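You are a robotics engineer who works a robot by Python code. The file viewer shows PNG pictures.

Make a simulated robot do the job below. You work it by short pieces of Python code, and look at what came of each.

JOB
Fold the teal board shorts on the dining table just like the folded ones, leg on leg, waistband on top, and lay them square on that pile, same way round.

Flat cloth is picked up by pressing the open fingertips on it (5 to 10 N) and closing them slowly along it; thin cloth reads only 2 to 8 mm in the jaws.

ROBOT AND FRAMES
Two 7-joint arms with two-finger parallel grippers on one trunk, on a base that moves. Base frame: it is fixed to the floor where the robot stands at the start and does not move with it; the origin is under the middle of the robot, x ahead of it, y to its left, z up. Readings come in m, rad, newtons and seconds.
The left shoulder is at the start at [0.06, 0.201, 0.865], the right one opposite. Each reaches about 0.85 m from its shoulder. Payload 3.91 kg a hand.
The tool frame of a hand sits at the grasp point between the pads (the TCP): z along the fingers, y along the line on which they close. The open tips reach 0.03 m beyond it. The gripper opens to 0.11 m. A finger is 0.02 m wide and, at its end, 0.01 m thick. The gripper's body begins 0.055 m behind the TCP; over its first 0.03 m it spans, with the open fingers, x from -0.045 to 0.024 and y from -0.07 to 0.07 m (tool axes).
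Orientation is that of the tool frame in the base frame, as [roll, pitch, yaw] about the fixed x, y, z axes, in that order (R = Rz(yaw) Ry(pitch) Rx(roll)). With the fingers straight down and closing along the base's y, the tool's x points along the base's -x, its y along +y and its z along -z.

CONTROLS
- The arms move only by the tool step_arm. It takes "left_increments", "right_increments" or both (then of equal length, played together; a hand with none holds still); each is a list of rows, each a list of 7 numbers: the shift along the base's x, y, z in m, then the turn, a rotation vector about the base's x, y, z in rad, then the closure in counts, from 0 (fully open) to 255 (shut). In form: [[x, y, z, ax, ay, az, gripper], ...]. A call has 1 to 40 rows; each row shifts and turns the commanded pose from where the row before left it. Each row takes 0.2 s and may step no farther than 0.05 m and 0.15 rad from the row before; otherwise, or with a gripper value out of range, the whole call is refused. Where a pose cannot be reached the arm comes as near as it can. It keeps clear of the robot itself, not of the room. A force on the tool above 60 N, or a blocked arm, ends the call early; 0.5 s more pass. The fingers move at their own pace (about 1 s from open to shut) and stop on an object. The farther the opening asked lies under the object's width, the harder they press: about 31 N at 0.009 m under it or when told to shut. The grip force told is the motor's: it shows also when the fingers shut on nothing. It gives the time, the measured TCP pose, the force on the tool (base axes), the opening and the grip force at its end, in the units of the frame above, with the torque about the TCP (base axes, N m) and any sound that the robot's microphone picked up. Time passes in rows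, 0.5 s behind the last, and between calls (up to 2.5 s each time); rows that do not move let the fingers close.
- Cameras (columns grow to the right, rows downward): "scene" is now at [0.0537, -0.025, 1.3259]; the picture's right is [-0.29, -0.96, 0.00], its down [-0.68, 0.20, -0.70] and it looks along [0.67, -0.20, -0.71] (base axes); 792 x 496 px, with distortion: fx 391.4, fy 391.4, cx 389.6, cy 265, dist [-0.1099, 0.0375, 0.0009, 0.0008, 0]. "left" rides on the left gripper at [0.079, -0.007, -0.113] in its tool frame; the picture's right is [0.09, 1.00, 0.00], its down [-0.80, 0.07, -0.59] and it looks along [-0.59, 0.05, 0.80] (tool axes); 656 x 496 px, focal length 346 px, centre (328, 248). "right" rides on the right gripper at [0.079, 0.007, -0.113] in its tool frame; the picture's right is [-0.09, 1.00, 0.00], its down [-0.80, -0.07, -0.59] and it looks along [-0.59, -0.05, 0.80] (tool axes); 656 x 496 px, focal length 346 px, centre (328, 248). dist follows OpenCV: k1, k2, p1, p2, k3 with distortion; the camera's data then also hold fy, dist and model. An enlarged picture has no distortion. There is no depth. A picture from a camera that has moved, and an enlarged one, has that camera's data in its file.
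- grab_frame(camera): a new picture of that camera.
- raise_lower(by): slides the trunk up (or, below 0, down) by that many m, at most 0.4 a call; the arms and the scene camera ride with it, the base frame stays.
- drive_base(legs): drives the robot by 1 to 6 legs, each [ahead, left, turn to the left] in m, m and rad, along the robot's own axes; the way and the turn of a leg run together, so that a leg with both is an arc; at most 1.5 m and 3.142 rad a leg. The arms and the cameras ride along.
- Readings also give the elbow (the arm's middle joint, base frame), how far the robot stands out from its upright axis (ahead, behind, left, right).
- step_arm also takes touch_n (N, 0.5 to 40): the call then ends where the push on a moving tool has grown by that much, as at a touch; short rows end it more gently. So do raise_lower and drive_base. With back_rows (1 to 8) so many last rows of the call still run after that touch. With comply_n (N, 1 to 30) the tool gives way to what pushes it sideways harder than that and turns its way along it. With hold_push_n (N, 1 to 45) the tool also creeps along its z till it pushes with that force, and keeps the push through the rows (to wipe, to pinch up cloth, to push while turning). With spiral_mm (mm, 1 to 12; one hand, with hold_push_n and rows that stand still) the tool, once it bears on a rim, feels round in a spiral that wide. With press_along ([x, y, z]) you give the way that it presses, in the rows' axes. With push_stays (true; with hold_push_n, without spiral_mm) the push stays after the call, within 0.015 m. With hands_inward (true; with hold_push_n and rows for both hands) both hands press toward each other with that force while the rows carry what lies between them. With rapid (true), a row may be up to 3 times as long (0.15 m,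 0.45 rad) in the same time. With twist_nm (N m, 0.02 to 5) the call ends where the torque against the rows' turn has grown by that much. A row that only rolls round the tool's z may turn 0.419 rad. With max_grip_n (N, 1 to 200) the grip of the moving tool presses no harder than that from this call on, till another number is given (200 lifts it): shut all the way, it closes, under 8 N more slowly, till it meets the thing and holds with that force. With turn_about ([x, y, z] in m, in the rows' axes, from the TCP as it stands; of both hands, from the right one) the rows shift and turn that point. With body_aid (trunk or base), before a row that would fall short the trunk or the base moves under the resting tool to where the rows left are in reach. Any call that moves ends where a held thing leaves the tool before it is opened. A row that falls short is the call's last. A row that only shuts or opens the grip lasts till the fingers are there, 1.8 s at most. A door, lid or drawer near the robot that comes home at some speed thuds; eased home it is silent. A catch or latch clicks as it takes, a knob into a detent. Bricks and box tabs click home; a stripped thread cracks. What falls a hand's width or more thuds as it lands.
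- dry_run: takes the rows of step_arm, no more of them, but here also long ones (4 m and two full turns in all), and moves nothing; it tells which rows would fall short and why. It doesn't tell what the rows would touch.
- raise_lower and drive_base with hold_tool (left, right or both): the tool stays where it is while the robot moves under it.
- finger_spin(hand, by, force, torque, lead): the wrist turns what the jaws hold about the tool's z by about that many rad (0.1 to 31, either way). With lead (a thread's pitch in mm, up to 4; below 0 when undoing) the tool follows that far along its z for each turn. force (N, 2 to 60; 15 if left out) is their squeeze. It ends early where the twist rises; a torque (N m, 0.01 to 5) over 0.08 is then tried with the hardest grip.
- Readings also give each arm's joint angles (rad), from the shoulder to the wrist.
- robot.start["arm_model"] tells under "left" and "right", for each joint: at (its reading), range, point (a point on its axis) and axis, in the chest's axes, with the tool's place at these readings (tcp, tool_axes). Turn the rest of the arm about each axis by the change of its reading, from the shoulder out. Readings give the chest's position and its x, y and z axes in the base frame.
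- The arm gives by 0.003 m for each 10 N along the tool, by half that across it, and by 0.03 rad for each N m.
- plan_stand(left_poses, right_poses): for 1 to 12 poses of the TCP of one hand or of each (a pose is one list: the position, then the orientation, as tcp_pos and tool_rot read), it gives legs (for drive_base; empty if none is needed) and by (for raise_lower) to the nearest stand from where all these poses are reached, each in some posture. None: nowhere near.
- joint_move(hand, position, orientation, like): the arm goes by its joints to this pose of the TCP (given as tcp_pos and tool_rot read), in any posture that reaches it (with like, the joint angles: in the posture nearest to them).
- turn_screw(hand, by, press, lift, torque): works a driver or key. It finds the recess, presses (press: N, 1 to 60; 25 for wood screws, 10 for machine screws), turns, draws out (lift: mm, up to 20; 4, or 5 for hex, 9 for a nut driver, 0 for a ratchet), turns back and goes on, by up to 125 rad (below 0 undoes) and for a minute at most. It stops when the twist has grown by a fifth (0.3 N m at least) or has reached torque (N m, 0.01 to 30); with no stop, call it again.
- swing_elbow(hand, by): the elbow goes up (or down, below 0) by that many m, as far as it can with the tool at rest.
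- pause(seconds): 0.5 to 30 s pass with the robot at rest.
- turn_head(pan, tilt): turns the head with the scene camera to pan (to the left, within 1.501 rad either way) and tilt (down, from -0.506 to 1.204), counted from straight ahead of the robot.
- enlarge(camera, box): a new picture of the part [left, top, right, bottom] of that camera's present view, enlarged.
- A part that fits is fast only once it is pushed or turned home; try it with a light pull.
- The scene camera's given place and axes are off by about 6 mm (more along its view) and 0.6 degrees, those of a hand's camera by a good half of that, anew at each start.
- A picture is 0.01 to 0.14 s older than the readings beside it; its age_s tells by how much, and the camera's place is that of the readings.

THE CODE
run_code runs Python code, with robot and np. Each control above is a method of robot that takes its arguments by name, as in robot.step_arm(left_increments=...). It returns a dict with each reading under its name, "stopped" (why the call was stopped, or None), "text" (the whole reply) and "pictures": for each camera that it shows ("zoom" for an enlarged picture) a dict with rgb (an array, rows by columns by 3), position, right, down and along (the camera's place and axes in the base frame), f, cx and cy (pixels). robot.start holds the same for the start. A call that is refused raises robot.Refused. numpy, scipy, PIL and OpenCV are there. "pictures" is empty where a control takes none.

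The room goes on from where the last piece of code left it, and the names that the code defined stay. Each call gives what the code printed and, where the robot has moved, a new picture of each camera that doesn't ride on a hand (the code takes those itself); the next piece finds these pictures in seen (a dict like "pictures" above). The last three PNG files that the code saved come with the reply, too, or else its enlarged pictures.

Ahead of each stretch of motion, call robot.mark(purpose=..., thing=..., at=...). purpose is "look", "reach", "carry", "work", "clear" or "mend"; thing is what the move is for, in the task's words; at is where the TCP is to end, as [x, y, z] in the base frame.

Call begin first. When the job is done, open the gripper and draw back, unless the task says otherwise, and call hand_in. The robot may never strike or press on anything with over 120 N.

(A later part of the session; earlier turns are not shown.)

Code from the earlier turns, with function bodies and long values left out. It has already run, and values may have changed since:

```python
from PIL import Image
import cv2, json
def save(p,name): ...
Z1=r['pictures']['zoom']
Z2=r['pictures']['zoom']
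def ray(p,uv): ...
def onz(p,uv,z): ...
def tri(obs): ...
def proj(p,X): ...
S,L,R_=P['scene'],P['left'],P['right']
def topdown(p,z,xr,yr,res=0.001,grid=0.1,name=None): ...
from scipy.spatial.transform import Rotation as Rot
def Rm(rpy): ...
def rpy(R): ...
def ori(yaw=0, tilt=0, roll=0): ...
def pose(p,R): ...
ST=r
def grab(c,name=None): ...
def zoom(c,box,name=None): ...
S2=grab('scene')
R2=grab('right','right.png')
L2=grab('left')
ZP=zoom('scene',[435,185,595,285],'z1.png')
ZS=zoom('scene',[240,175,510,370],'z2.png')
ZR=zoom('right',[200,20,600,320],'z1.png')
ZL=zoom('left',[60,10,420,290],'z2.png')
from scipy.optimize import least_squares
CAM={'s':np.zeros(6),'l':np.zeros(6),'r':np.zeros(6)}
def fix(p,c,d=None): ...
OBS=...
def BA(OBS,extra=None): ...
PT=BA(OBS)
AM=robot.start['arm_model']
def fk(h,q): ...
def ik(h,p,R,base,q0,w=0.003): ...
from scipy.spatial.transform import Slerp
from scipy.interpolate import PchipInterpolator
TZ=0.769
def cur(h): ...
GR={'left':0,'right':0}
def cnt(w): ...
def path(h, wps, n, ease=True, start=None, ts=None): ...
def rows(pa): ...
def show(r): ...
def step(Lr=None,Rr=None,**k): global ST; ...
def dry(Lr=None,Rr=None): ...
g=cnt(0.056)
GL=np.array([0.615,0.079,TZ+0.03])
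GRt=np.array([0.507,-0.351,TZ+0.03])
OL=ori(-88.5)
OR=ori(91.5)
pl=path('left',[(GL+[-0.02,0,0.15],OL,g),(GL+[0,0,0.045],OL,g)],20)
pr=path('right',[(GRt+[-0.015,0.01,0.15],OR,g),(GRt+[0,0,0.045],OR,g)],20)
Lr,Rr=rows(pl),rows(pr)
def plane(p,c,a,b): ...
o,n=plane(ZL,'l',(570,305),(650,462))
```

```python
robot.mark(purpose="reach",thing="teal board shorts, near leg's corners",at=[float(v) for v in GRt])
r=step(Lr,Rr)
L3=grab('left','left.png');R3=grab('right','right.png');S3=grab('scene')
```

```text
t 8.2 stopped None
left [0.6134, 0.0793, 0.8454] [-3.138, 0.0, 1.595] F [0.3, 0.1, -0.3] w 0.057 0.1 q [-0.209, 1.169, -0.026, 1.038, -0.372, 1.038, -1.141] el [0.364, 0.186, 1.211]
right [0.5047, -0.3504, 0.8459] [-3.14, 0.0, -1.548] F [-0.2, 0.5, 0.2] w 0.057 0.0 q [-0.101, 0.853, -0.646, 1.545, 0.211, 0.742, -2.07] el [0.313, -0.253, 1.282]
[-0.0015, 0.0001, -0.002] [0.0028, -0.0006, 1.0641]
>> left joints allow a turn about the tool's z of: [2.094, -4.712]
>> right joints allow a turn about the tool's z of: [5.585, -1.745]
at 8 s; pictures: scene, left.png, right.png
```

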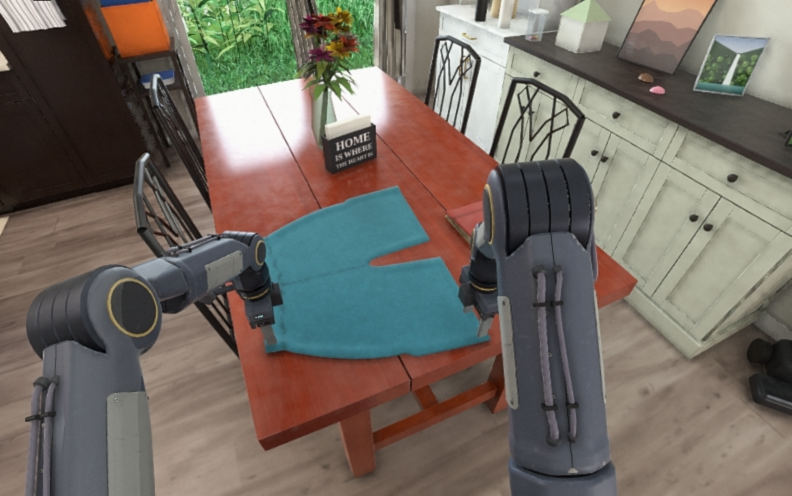

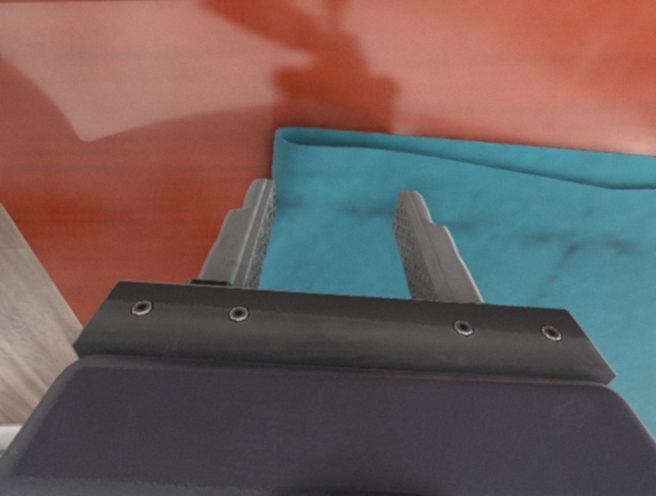

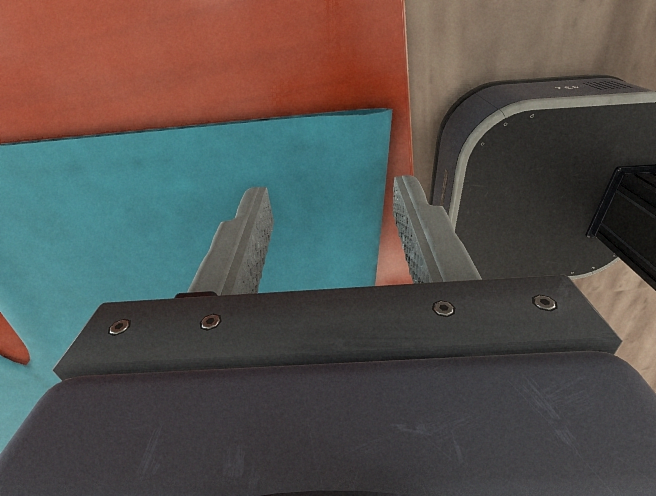

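```python
def tips(p,c,G,O,w,z,name=None,im=None):
    im=np.ascontiguousarray(np.asarray(p['rgb']).astype(np.uint8).copy()) if im is None else im
    for s in (-1,1):
        q=[np.array([G[0],G[1],z])+O[:,0]*a+O[:,1]*s*b for a,b in [(-.01,w/2),(.01,w/2),(.01,w/2+.01),(-.01,w/2+.01)]]
        uv=proj(fix(p,c),np.array(q))[0]
        cv2.polylines(im,[np.round(uv).astype(np.int32)],True,(255,255,0),1)
    if name: Image.fromarray(im).save(name)
    return im
tips(L3,'l',GL,OL,0.057,TZ+0.008,'left.png');tips(R3,'r',GRt,OR,0.057,TZ+0.008,'right.png')
print(onz(fix(L3,'l'),(276,131),TZ+0.011),onz(fix(R3,'r'),(392,110),TZ+0.009))
for uv in [(432,190),(440,125),(470,92),(520,80),(600,76)]:
    print(uv,[onz(fix(R3,'r'),uv,z)[:2] for z in (0.03,0.1,0.2)])
for uv in [(452,215),(462,165),(500,112),(600,95)]:
    print(uv,[onz(fix(R3,'r'),uv,z)[:2] for z in (0.2,0.25,0.3)])
```

```text
[0.583  0.0988 0.78  ] [ 0.4712 -0.3792  0.778 ]
(432, 190) [array([0.2278, 0.0609]), array([0.2482, 0.024 ]), array([ 0.2774, -0.0286])]
(440, 125) [array([ 0.2281, -0.1292]), array([ 0.2485, -0.1517]), array([ 0.2776, -0.1839])]
(470, 92) [array([ 0.1636, -0.2064]), array([ 0.1889, -0.2231]), array([ 0.225, -0.247])]
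(520, 80) [array([ 0.0465, -0.2263]), array([ 0.0806, -0.2416]), array([ 0.1293, -0.2633])]
(600, 76) [array([-0.1447, -0.2229]), array([-0.0962, -0.2384]), array([-0.027 , -0.2605])]
(452, 215) [array([0.2189, 0.0454]), array([0.2373, 0.0142]), array([ 0.2558, -0.017 ])]
(462, 165) [array([ 0.2155, -0.0888]), array([ 0.2342, -0.1111]), array([ 0.2529, -0.1335])]
(500, 112) [array([ 0.155 , -0.2031]), array([ 0.1777, -0.218 ]), array([ 0.2003, -0.2328])]
(600, 95) [array([-0.0411, -0.2242]), array([-0.0055, -0.2376]), array([ 0.0301, -0.2511])]
at 8 s; pictures: left.png, right.png
```

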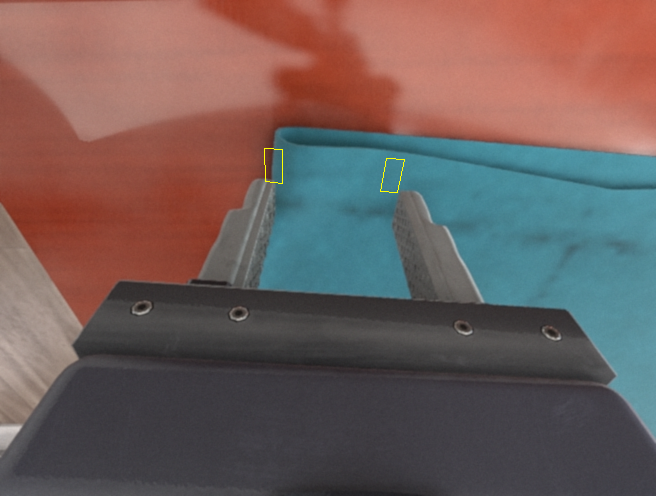

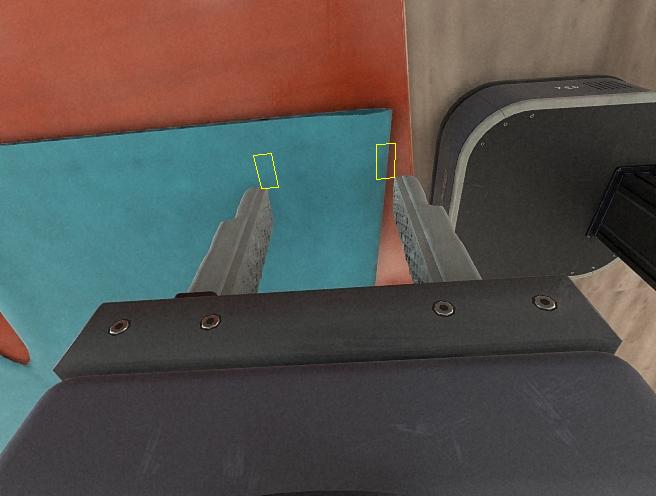

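```python
GL=np.array([0.618,0.074,TZ+0.039]);GRt=np.array([0.509,-0.351,TZ+0.039])
Lr=rows(path('left',[(GL,OL,g)],5));Rr=rows(path('right',[(GRt,OR,g)],5))
r=step(Lr,Rr)
still=lambda gg,n:[[0,0,0,0,0,0,int(gg)] for _ in range(n)]
r=step(still(g,7),still(g,7),hold_push_n=7)
L4=grab('left','left.png');R4=grab('right','right.png')
```

```text
max step 0.0099 0.001
max step 0.0099 0.001
t 10.1 stopped None
left [0.6178, 0.0739, 0.8087] [3.138, 0.002, 1.602] F [-0.1, 0.4, 1.5] w 0.057 0.0 q [-0.197, 1.251, -0.033, 0.998, -0.377, 0.988, -1.129] el [0.375, 0.179, 1.186]
right [0.5099, -0.3505, 0.8082] [-3.14, 0.003, -1.546] F [-0.5, 0.9, 2.3] w 0.054 0.1 q [-0.04, 0.935, -0.597, 1.51, 0.225, 0.682, -2.079] el [0.332, -0.26, 1.257]
[-0.0015, 0.0001, -0.002] [0.0028, -0.0005, 1.0641]
>> left joints allow a turn about the tool's z of: [2.094, -4.712]
>> right joints allow a turn about the tool's z of: [5.585, -1.745]
t 11.7 stopped None
left [0.6179, 0.074, 0.8079] [3.138, 0.002, 1.604] F [-1.4, 0.9, 7.2] w 0.057 0.1 q [-0.197, 1.257, -0.033, 0.991, -0.377, 0.99, -1.129] el [0.375, 0.178, 1.184]
right [0.5096, -0.3507, 0.8077] [-3.138, 0.004, -1.541] F [-1.0, 1.1, 7.0] w 0.0559 0.0 q [-0.037, 0.937, -0.593, 1.508, 0.225, 0.679, -2.084] el [0.332, -0.261, 1.256]
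[-0.0015, 0.0001, -0.002] [0.0019, -0.0003, 1.0641]
>> left joints allow a turn about the tool's z of: [2.094, -4.712]
>> right joints allow a turn about the tool's z of: [5.585, -1.745]
at 12 s; pictures: scene, left.png, right.png
```

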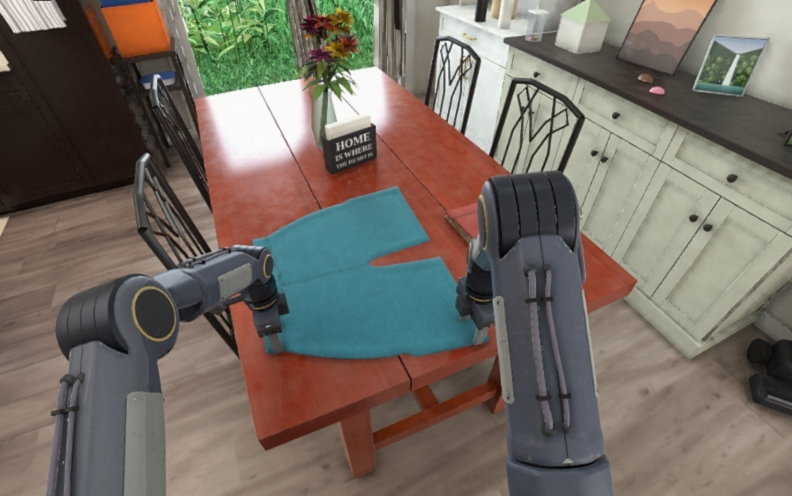

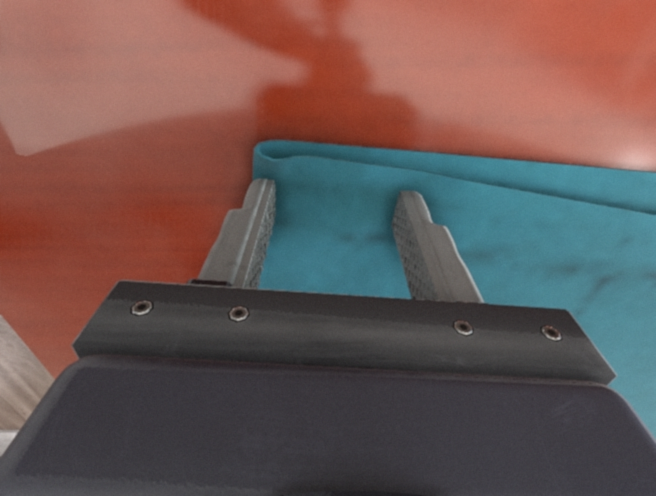

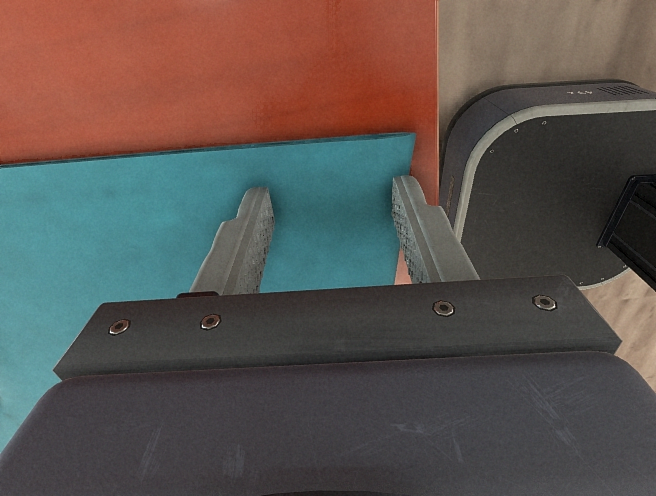

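```python
robot.mark(purpose="work",thing="teal board shorts, pinch near leg's corners",at=[0.509,-0.351,0.808])
def closing(g0,n=9): return [[0,0,0,0,0,0,int(round(v))] for v in np.linspace(g0,255,n+1)[1:]]+still(255,2)
r=step(closing(g),closing(g),hold_push_n=7)
L4=grab('left','left.png');R4=grab('right','right.png')
```

```text
t 20.7 stopped None
left [0.6186, 0.073, 0.8085] [3.14, 0.002, 1.599] F [-0.1, -1.6, 7.0] w 0.0084 10.0 q [-0.197, 1.257, -0.031, 0.988, -0.377, 0.993, -1.134] el [0.375, 0.178, 1.184]
right [0.511, -0.3508, 0.8079] [-3.14, 0.002, -1.541] F [1.7, 2.1, 7.0] w 0.0103 29.1 q [-0.037, 0.937, -0.593, 1.503, 0.22, 0.684, -2.079] el [0.332, -0.261, 1.256]
[-0.0015, 0.0001, -0.002] [0.0023, -0.0004, 1.0641]
>> left joints allow a turn about the tool's z of: [2.094, -4.712]
>> right joints allow a turn about the tool's z of: [5.585, -1.745]
at 21 s; pictures: scene, left.png, right.png
```

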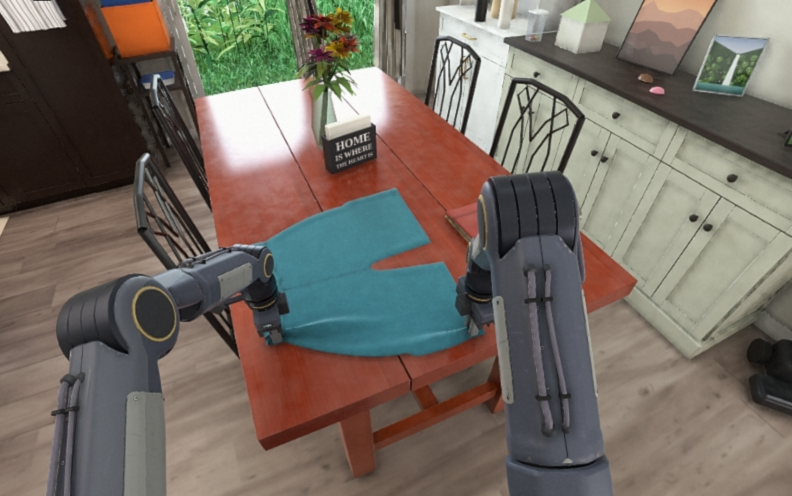

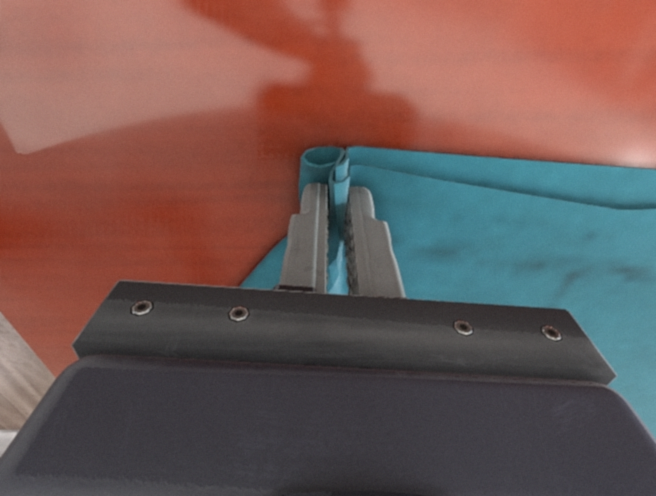

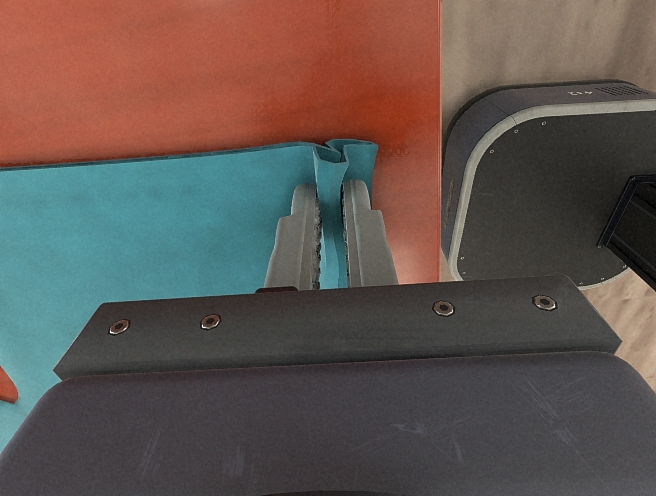

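```python
zoom('left',[260,120,420,240],'z1.png');zoom('right',[250,115,410,235],'z2.png')
Z5=zoom('scene',[240,175,510,370])
topdown(fix(Z5,'s'),0.778,(0.4,1.15),(-0.5,0.2),res=0.001,grid=0.05,name='top.png')
qL=np.array(ST['left_joint angles']);qR=np.array(ST['right_joint angles'])
def Oy(O,deg): return Rot.from_euler('y',deg,degrees=True).as_matrix()@O   # deg>0: fingers point back toward the robot
print(Oy(OR,30)[:,2])
b0=(0,0,0,1.064)
for x in [0.45,0.40,0.35,0.30]:
    for t in [0,-30]:
        q,e,eo,el=ik('right',[x,-0.355,0.86],Oy(OR,t),b0,qR);print('R',x,t,q,round(e,4),round(eo,3),el)
for b in [(0.225,-0.225,0.0,1.064),(0.225,-0.225,0.25,1.064),(0.24,-0.3,0.13,1.064)]:
    for t in [0,30,45]:
        q,e,eo,el=ik('right',[0.83,-0.345,0.815],Oy(OR,t),b,qR);print(b,'R',t,q,round(e,4),round(eo,3),el)
        q,e,eo,el=ik('left',[0.70,0.08,0.815],Oy(OL,t),b,qL);print(b,'L',t,q,round(e,4),round(eo,3),el)
```

```text
[-0.5    0.    -0.866]
R 0.45 0 [-0.1188  0.728  -0.665   1.7362  0.161   0.6634 -2.0992] 0.0 0.0 [ 0.2815 -0.2626  1.3108]
R 0.45 -30 [ 0.4314  0.515  -0.0697  2.0848 -0.0194 -0.0756 -2.1527] 0.0001 0.0 [ 0.2094 -0.3674  1.3171]
R 0.4 0 [-0.1297  0.6356 -0.6925  1.916   0.134   0.5618 -2.1344] 0.0 0.0 [ 0.2572 -0.27    1.3291]
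R 0.4 -30 [ 0.5486  0.4396 -0.0268  2.2355 -0.1925 -0.1553 -2.0608] 0.0001 0.0 [ 0.1809 -0.3765  1.3262]
R 0.35 0 [-0.1292  0.546  -0.7264  2.081   0.0985  0.4662 -2.1712] 0.0 0.0 [ 0.2322 -0.2789  1.3437]
R 0.35 -30 [ 0.6365  0.3722 -0.0519  2.3722 -0.4369 -0.2393 -1.9124] 0.0001 0.001 [ 0.157  -0.3777  1.3352]
R 0.3 0 [-0.1148  0.4578 -0.7693  2.2327  0.0517  0.3756 -2.2129] 0.0 0.0 [ 0.2066 -0.289   1.3553]
R 0.3 -30 [ 0.6227  0.32   -0.2338  2.4918 -0.7391 -0.3553 -1.7328] 0.0001 0.001 [ 0.1445 -0.3694  1.3446]
(0.225, -0.225, 0.0, 1.064) R 0 [-0.394   1.2521 -0.5848  1.1014  0.2601  0.93   -1.5906] 0.0 0.0 [ 0.5798 -0.3468  1.2065]
(0.225, -0.225, 0.0, 1.064) L 0 [ 0.1921  0.7878 -0.0995  1.6924 -0.4689  0.6261 -1.4264] 0.0 0.0 [0.5185 0.1015 1.2729]
(0.225, -0.225, 0.0, 1.064) R 30 [-0.0957  1.6895 -0.5471  0.0649  0.2627  1.9372 -1.4717] 0.0059 0.012 [ 0.6177 -0.3824  1.0383]
(0.225, -0.225, 0.0, 1.064) L 30 [ 0.1806  1.0541 -0.0913  1.2153 -0.3513  1.3521 -1.5326] 0.0 0.0 [0.5726 0.0835 1.2034]
(0.225, -0.225, 0.0, 1.064) R 45 [-0.0915  1.6282 -0.2615  0.2449  0.0136  1.9771 -1.4559] 0.0406 0.108 [ 0.6196 -0.3907  1.0572]
(0.225, -0.225, 0.0, 1.064) L 45 [ 0.1915  1.2338 -0.0948  0.9368 -0.3417  1.7054 -1.57  ] 0.0 0.0 [0.5967 0.072  1.1489]
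(0.225, -0.225, 0.25, 1.064) R 0 [-0.2259  1.0694 -0.6538  1.3683  0.3059  0.7875 -1.6766] 0.0 0.0 [ 0.6095 -0.3276  1.2402]
(0.225, -0.225, 0.25, 1.064) L 0 [-0.0264  0.9712 -0.0182  1.4829 -0.4982  0.7592 -1.4013] 0.0 0.0 [0.4875 0.1106 1.2464]
(0.225, -0.225, 0.25, 1.064) R 30 [-0.0073  1.3409 -0.5844  0.7232  0.2537  1.6091 -1.5895] 0.0001 0.0 [ 0.6563 -0.3475  1.138 ]
(0.225, -0.225, 0.25, 1.064) L 30 [-0.0476  1.2778 -0.0248  0.9184 -0.3847  1.5212 -1.5337] 0.0 0.0 [0.5403 0.0833 1.1617]
(0.225, -0.225, 0.25, 1.064) R 45 [ 0.151   1.5007 -0.2938  0.3618  0.0257  1.9771 -1.4892] 0.0104 0.03 [ 0.6683 -0.377   1.0697]
(0.225, -0.225, 0.25, 1.064) L 45 [-0.0431  1.5161 -0.0436  0.5122 -0.3861  1.9348 -1.6085] 0.0001 0.0 [0.5604 0.0613 1.0871]
(0.24, -0.3, 0.13, 1.064) R 0 [-0.4459  1.2074 -0.6154  1.244   0.3015  0.8567 -1.4961] 0.0 0.0 [ 0.5953 -0.3689  1.2243]
(0.24, -0.3, 0.13, 1.064) L 0 [ 0.2415  0.8385 -0.0427  1.5552 -0.479   0.7119 -1.583 ] 0.0 0.0 [0.4964 0.0721 1.2562]
(0.24, -0.3, 0.13, 1.064) R 30 [-0.1819  1.5072 -0.5244  0.5032  0.2843  1.7138 -1.4206] 0.0002 0.001 [ 0.6466 -0.3994  1.106 ]
(0.24, -0.3, 0.13, 1.064) L 30 [ 0.1738  1.1287 -0.0892  1.0517 -0.4037  1.4361 -1.6578] 0.0 0.0 [0.5574 0.045  1.1824]
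(0.24, -0.3, 0.13, 1.064) R 45 [-0.0587  1.6089 -0.1842  0.2861  0.0221  1.9771 -1.3326] 0.0219 0.06 [ 0.6555 -0.4254  1.0595]
(0.24, -0.3, 0.13, 1.064) L 45 [ 0.1741  1.3311 -0.109   0.7304 -0.4149  1.8042 -1.7104] 0.0001 0.0 [0.5821 0.0298 1.1206]
at 21 s; pictures: z1.png, z2.png, top.png
```

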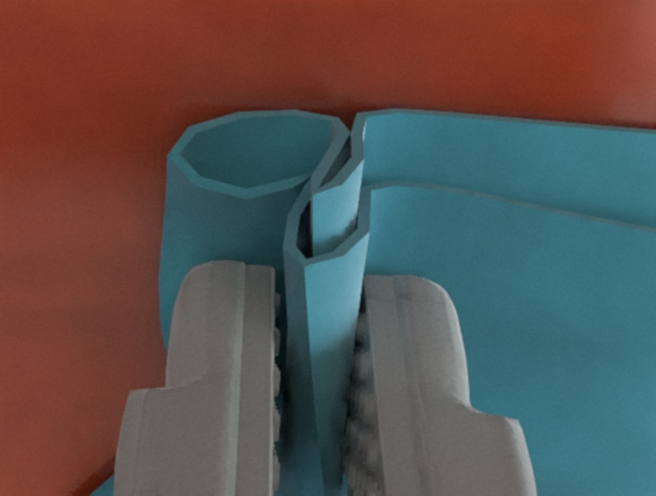

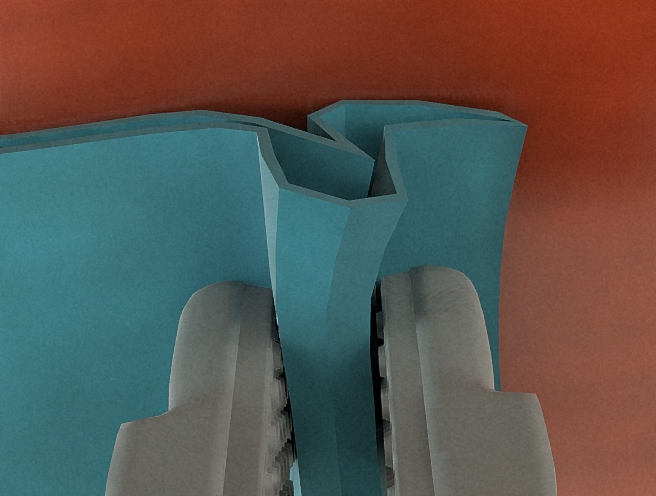

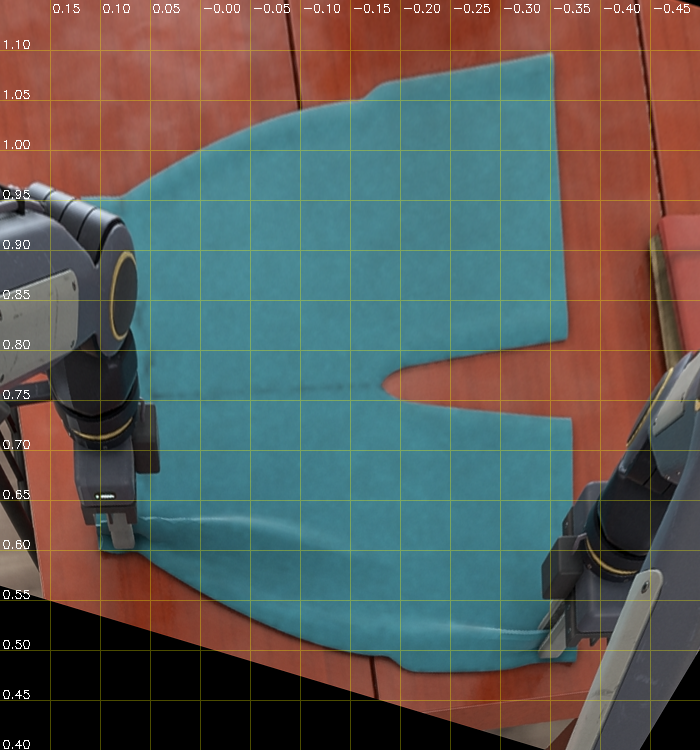

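```python
pL,_=cur('left');pR,_=cur('right')
eL=np.array([0.472,0.070,0.842]);eR=np.array([0.363,-0.354,0.855])
robot.mark(purpose="work",thing="teal board shorts, draw them within reach",at=eR.tolist())
Lr=rows(path('left',[(pL+[-0.012,0,0.02],OL,255),(eL,OL,255)],14,ts=[0.2,1]));Rr=rows(path('right',[(pR+[-0.012,0,0.025],OR,255),(eR,OR,255)],14,ts=[0.2,1]))
dry(Lr,Rr)
r=step(Lr,Rr)
L4=grab('left','left.png');R4=grab('right','right.png')
Z5=zoom('scene',[220,200,530,440])
topdown(fix(Z5,'s'),0.778,(0.3,1.05),(-0.5,0.2),res=0.001,grid=0.05,name='top.png')
```

```text
max step 0.0165 0.001
max step 0.0168 0.001
every row is in reach
t 24.0 stopped None
left [0.4712, 0.0706, 0.8389] [3.14, 0.0, 1.6] F [0.2, -1.3, -0.3] w 0.0068 5.6 q [-0.342, 0.916, -0.091, 1.7, -0.433, 0.67, -0.899] el [0.313, 0.187, 1.289]
right [0.3612, -0.3537, 0.8521] [3.138, 0.0, -1.543] F [0.2, 0.8, -0.4] w 0.0099 27.7 q [-0.112, 0.576, -0.698, 2.058, 0.106, 0.459, -2.162] el [0.243, -0.28, 1.338]
[-0.0015, 0.0001, -0.002] [0.0023, -0.0007, 1.0646]
>> left joints allow a turn about the tool's z of: [2.618, -5.061]
>> right joints allow a turn about the tool's z of: [6.109, -1.745]
at 24 s; pictures: scene, left.png, right.png, top.png
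```

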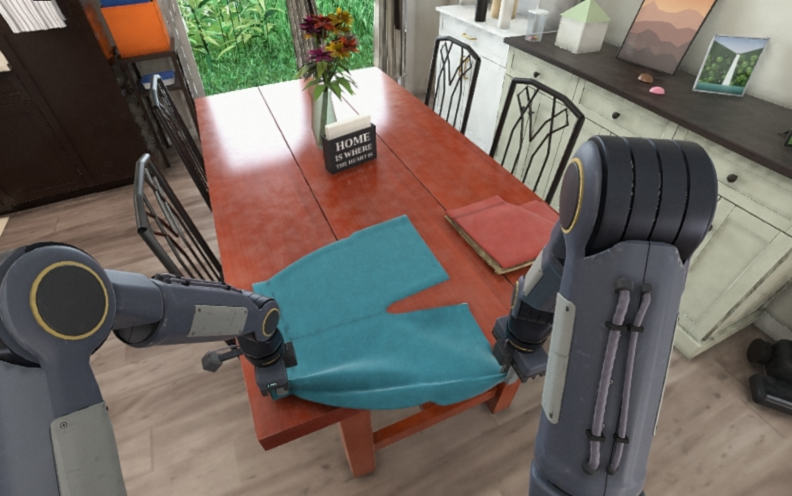

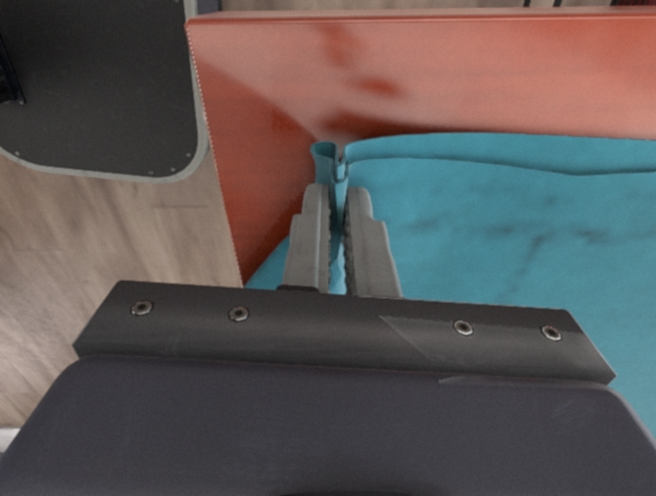

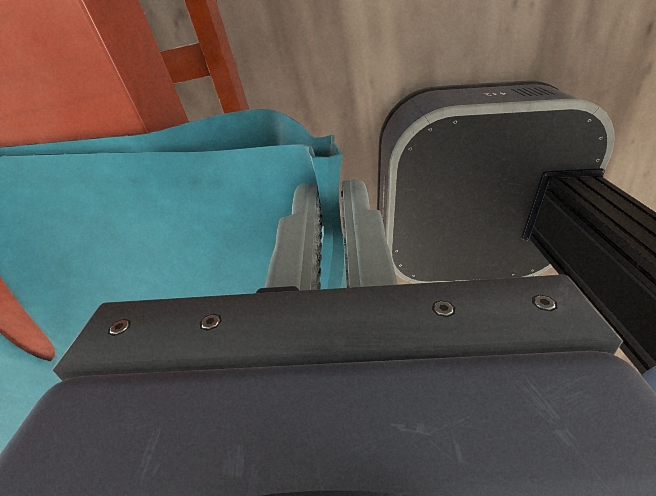

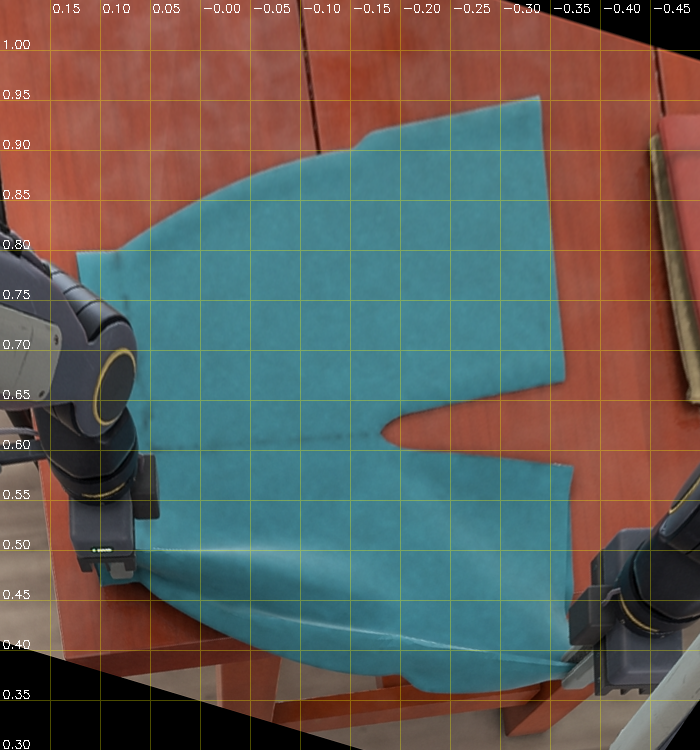

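```python
zoom('left',[260,120,420,240],'z1.png');zoom('right',[200,90,410,245],'z2.png')
save(Z5,'z3.png')
print(robot.grab_frame(camera='left')['text'])
```

```text
taken
at 24 s; pictures: z1.png, z2.png, z3.png
```

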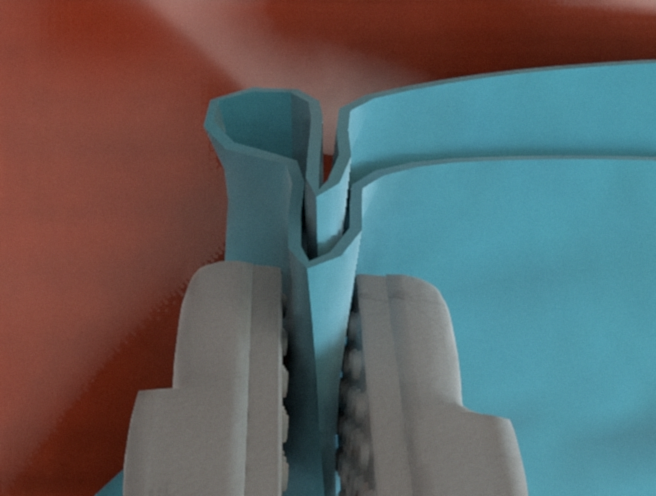

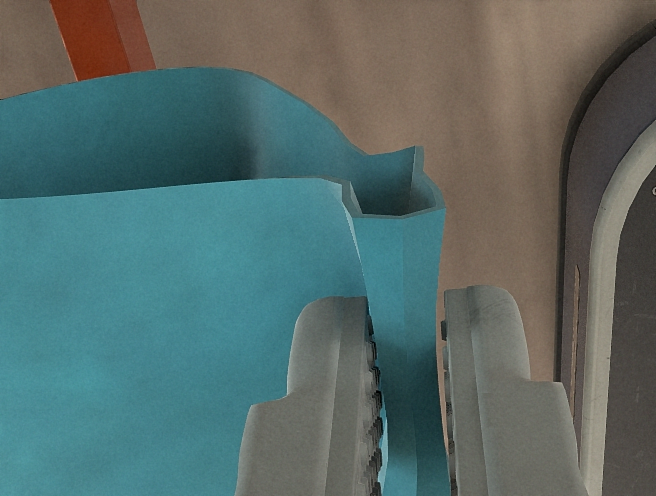

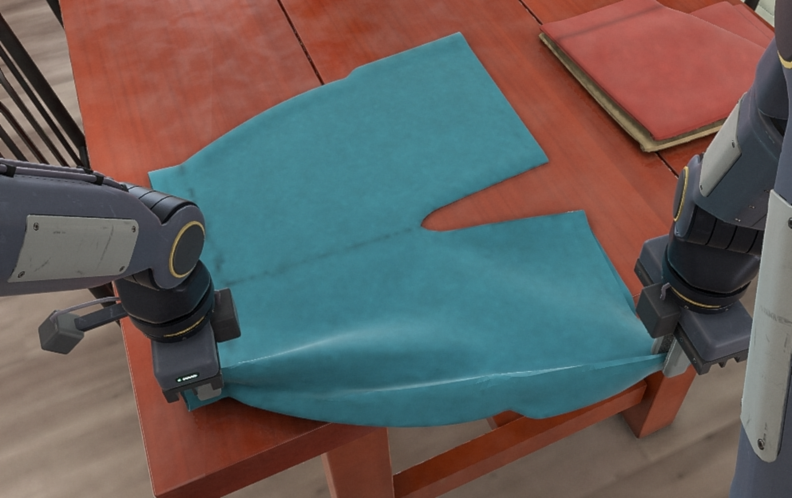

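```python
fZ=fix(Z5,'s')
for k,uv in dict(wf=(148,173),hf=(459,33),inf=(549,160),cr=(421,223),inn=(584,211)).items(): print(k,onz(fZ,uv,0.78))
aL=np.array([0.592,0.080,0.915]);aR=np.array([0.612,-0.338,1.02])
OL2=ori(-87);OR2=ori(93)
robot.mark(purpose="work",thing="teal board shorts, fold leg on leg",at=aR.tolist())
Lr=rows(path('left',[(np.array([0.525,0.074,0.888]),OL,255),(aL,OL2,255)],18,ts=[0.5,1]));Rr=rows(path('right',[(np.array([0.475,-0.347,0.965]),OR,255),(aR,OR2,255)],18,ts=[0.5,1]))
dry(Lr,Rr)
b=(0.215,-0.24,0.35,1.064)
for h,p,O,q in [('left',aL,OL2,qL),('right',aR,OR2,qR),('left',[0.734,0.094,0.82],OL2,qL),('right',[0.886,-0.317,0.82],OR2,qR),('left',[0.82,0.094,0.82],OL2,qL),('right',[0.97,-0.317,0.82],OR2,qR)]:
    print(h,p,ik(h,p,O,b,q))
r=step(Lr,Rr)
L4=grab('left','left.png');R4=grab('right','right.png')
Z6=zoom('scene',[220,170,530,410],'z1.png')
```

```text
wf [0.794  0.1234 0.78  ]
hf [ 0.9483 -0.3365  0.78  ]
inf [ 0.669  -0.3645  0.78  ]
cr [ 0.6191 -0.1813  0.78  ]
inn [ 0.5803 -0.3721  0.78  ]
max step 0.0102 0.004
max step 0.0217 0.004
every row is in reach
left [0.592 0.08  0.915] (array([-0.1071,  0.6301,  0.0129,  1.7778, -0.4861,  0.8396, -1.4034]), np.float64(4.173433316640348e-05), np.float64(0.00011276643933175923), array([0.3613, 0.1066, 1.3284]))
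right [ 0.612 -0.338  1.02 ] (array([-0.47  ,  0.0816, -0.384 ,  2.0988, -0.3723,  1.0318, -0.9834]), np.float64(7.88487475005949e-05), np.float64(0.00028741894239572727), array([ 0.3973, -0.4981,  1.3851]))
left [0.734, 0.094, 0.82] (array([-0.0751,  1.1402,  0.0261,  1.1323, -0.462 ,  0.9553, -1.4958]), np.float64(1.0826021289690598e-05), np.float64(5.236904892773226e-05), array([0.4793, 0.0997, 1.2051]))
right [0.886, -0.317, 0.82] (array([-0.1093,  1.1484, -0.6513,  1.0904,  0.2983,  0.9497, -1.6165]), np.float64(3.7502757976627415e-05), np.float64(0.00012836705512457122), array([ 0.6321, -0.3188,  1.2065]))
left [0.82, 0.094, 0.82] (array([-0.1155,  1.4589,  0.0247,  0.4662, -0.3889,  1.2829, -1.6252]), np.float64(0.00010320702299670154), np.float64(0.0002701558992617553), array([0.5224, 0.062 , 1.1135]))
right [0.97, -0.317, 0.82] (array([ 0.1121,  1.4102, -0.6024,  0.3783,  0.2591,  1.3179, -1.529 ]), np.float64(0.00025780110122179824), np.float64(0.0006526760510139944), array([ 0.6688, -0.3456,  1.1029]))
t 28.5 stopped None
left [0.5922, 0.0803, 0.9145] [-3.14, 0.003, 1.625] F [0.5, -1.2, -0.2] w 0.0068 5.2 q [-0.255, 0.998, -0.019, 1.152, -0.36, 1.101, -1.093] el [0.335, 0.1969, 1.261]
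right [0.6124, -0.3383, 1.0198] [-3.14, 0.0, -1.524] F [-0.1, 0.9, -0.4] w 0.0099 27.6 q [-0.143, 0.874, -0.67, 0.881, 0.168, 1.391, -1.939] el [0.317, -0.241, 1.281]
[-0.0015, 0.0001, -0.002] [0.0031, -0.0006, 1.0648]
>> left joints allow a turn about the tool's z of: [2.094, -4.712]
>> right joints allow a turn about the tool's z of: [5.236, -1.222]
at 29 s; pictures: scene, left.png, right.png, z1.png
```

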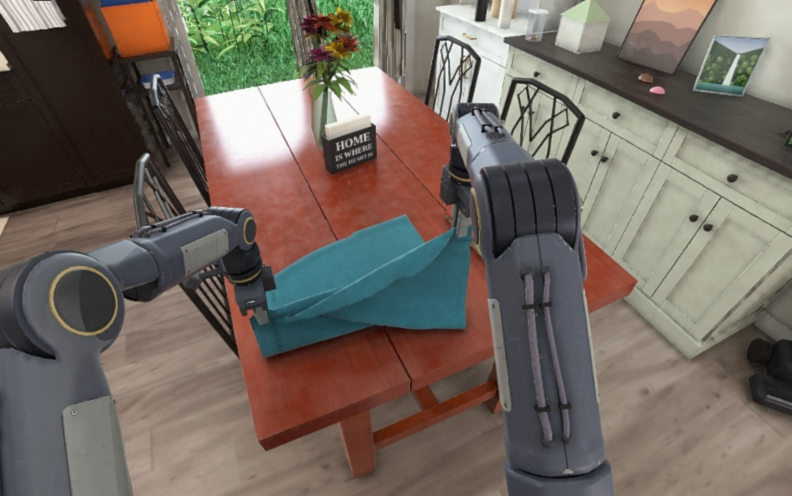

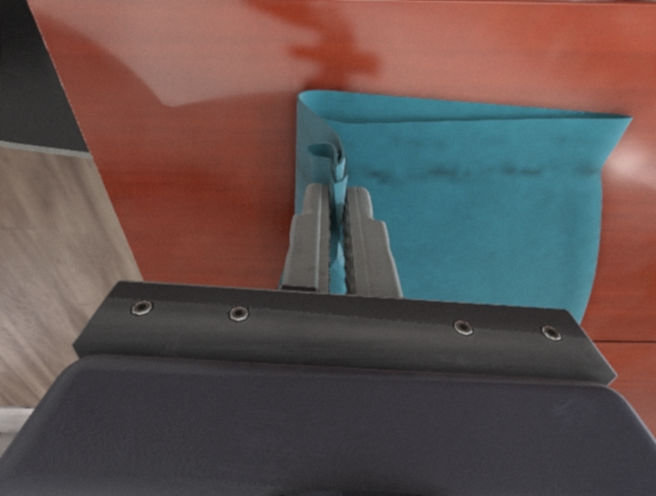

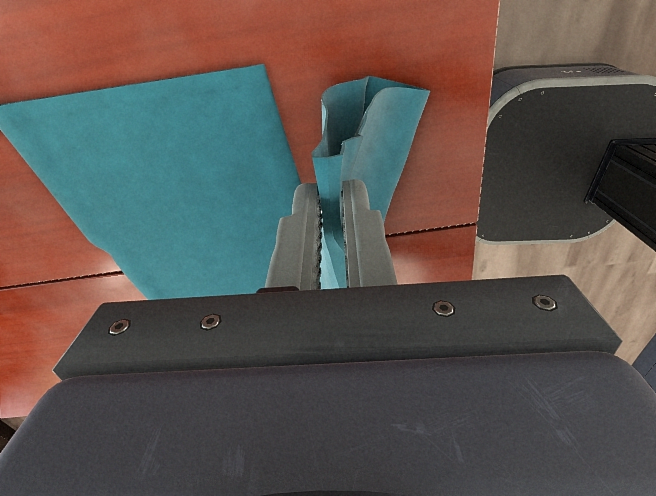

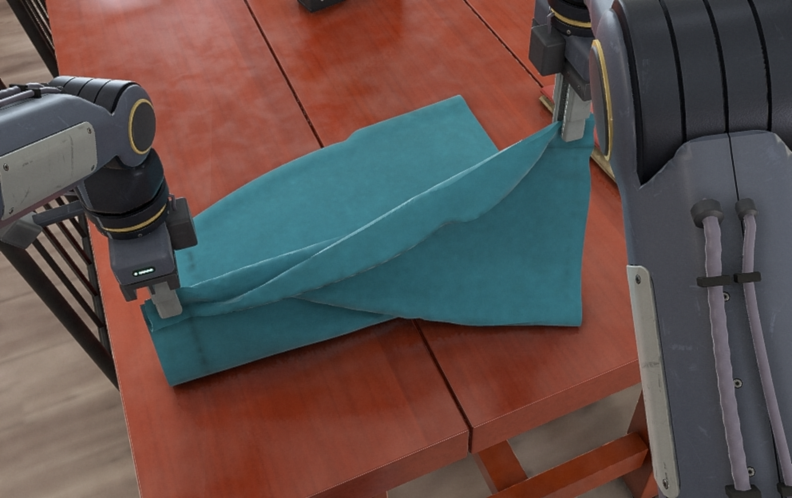

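```python
def leg_to(x,y,th):
    bx,by,bt=ST['robot x, y, heading'];d=th-bt
    v=Rot.from_euler('z',-(bt+d/2)).as_matrix()[:2,:2]@np.array([x-bx,y-by])
    s=np.sinc(d/2/np.pi)
    return [float(v[0]/s),float(v[1]/s),float(d)]
lg=leg_to(0.215,-0.24,0.35);print(lg)
r=robot.drive_base(legs=[lg],hold_tool='both');ST={**ST,**r};show(r);print(r['stands out'])
L4=grab('left','left.png');R4=grab('right','right.png')
```

```text
[0.1725534304841976, -0.2753751969032851, 0.352]
t 36.8 stopped None
left [0.5881, 0.0827, 0.9149] [-3.14, 0.002, 1.621] F [0.4, -1.3, -0.5] w 0.0068 5.6 q [-0.105, 0.621, 0.016, 1.791, -0.487, 0.836, -1.407] el [0.357, 0.1089, 1.33]
right [0.6085, -0.3361, 1.0208] [3.138, 0.0, -1.518] F [-0.2, 0.3, -0.7] w 0.0099 27.4 q [-1.044, 0.103, -0.988, 2.112, -0.311, 1.018, -1.044] el [0.386, -0.482, 1.391]
[0.2118, -0.2413, 0.352] [0.2148, -0.2379, 1.0647]
[0.52, 0.29, 0.34, 0.35]
at 37 s; pictures: scene, left.png, right.png
```

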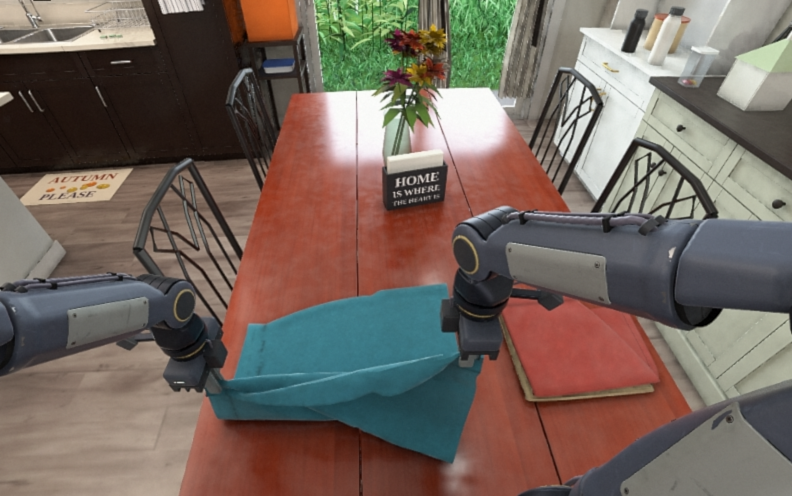

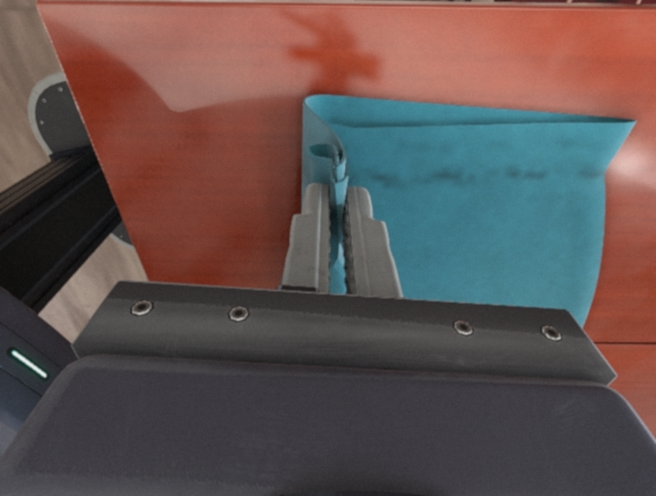

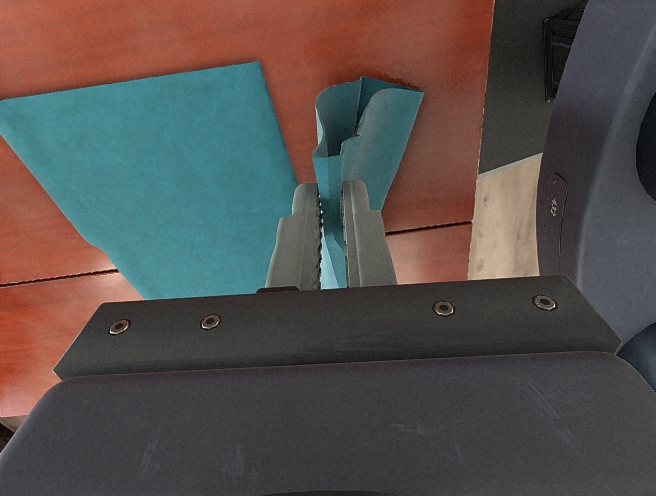

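```python
ZP2=zoom('scene',[480,275,690,415],'z1.png')
Z7=zoom('scene',[190,265,510,475],'z2.png')
print('wf',onz(fix(L4,'l'),(636,121),0.782),'inf',onz(fix(R4,'r'),(259,61),0.779),'hf',onz(fix(R4,'r'),(-3,102),0.782))
topdown(fix(ZP2,'s'),0.80,(0.58,1.02),(-0.88,-0.38),res=0.0005,grid=0.05,name='top.png')
```

```text
wf [0.798  0.1197 0.782 ] inf [ 0.671 -0.367  0.779] hf [ 0.9288 -0.3414  0.782 ]
at 37 s; pictures: z1.png, z2.png, top.png
```

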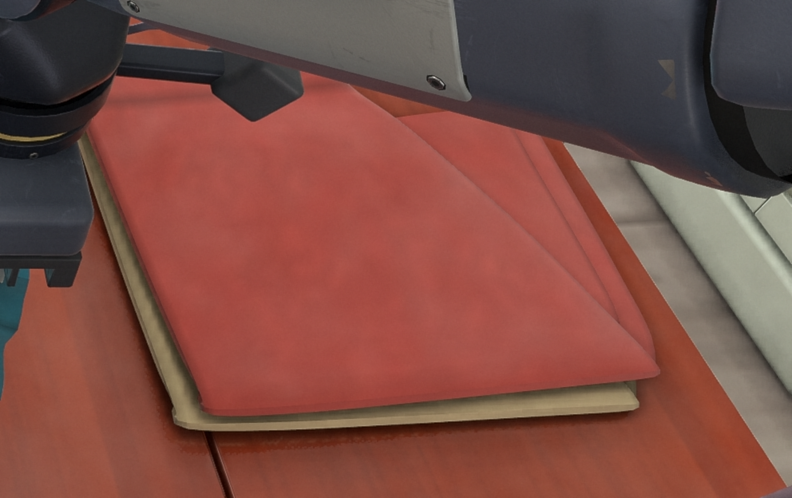

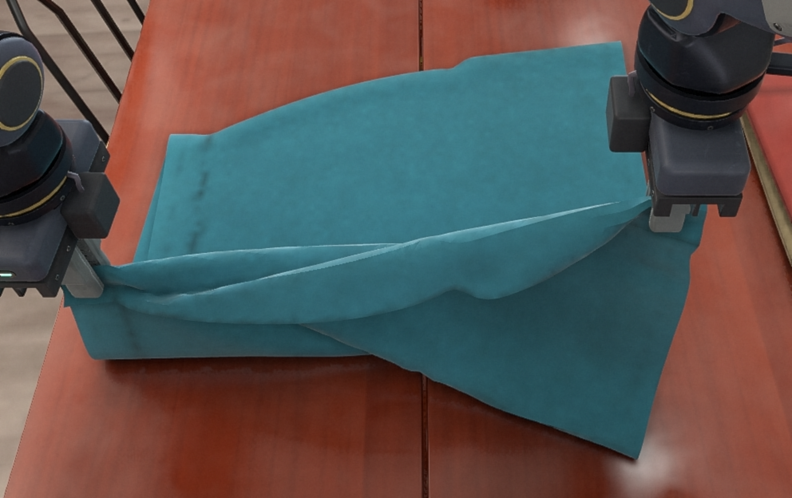

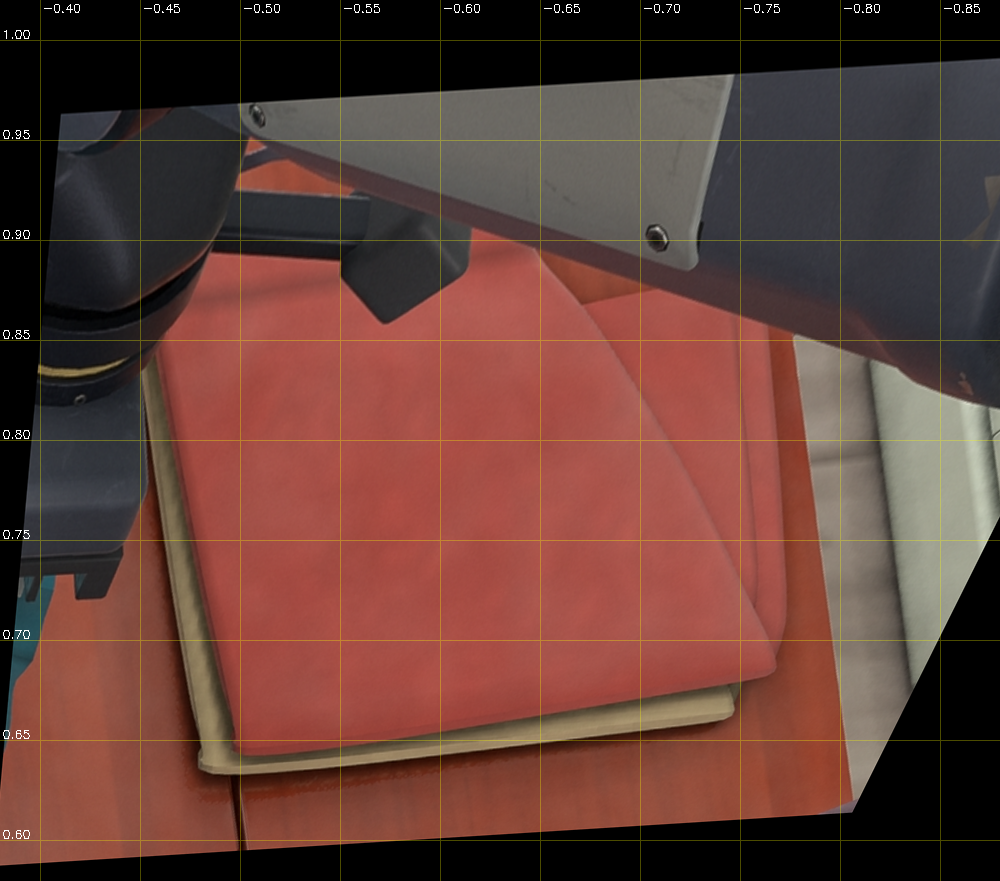

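```python
eL=np.array([0.734,0.093,0.828]);eR=np.array([0.883,-0.316,0.830])
OL2=ori(-86);OR2=ori(94.5)
robot.mark(purpose="work",thing="teal board shorts, fold leg on leg",at=eR.tolist())
Lr=rows(path('left',[(np.array([0.660,0.088,0.893]),OL2,255),(eL,OL2,255)],22,ts=[0.5,1]));Rr=rows(path('right',[(np.array([0.750,-0.326,0.955]),OR2,255),(eR,OR2,255)],22,ts=[0.5,1]))
dry(Lr,Rr)
r=step(Lr,Rr)
L5=grab('left','left.png');R5=grab('right','right.png')
Z8=zoom('scene',[190,250,510,460],'z1.png')
```

```text
max step 0.0106 0.002
max step 0.0201 0.003
every row is in reach
t 42.4 stopped None
left [0.7341, 0.0927, 0.8281] [3.14, 0.003, 1.637] F [-0.1, -1.2, -0.2] w 0.0068 5.7 q [-0.084, 1.119, 0.037, 1.148, -0.466, 0.96, -1.471] el [0.475, 0.101, 1.213]
right [0.8827, -0.3154, 0.83] [-3.14, -0.002, -1.49] F [-1.0, 1.0, -0.2] w 0.0099 27.9 q [-0.106, 1.098, -0.611, 1.133, 0.237, 0.935, -1.616] el [0.628, -0.325, 1.221]
[0.2117, -0.2412, 0.352] [0.216, -0.2375, 1.0652]
>> left joints allow a turn about the tool's z of: [1.745, -5.236]
>> right joints allow a turn about the tool's z of: [5.061, -1.92]
at 42 s; pictures: scene, left.png, right.png, z1.png
```

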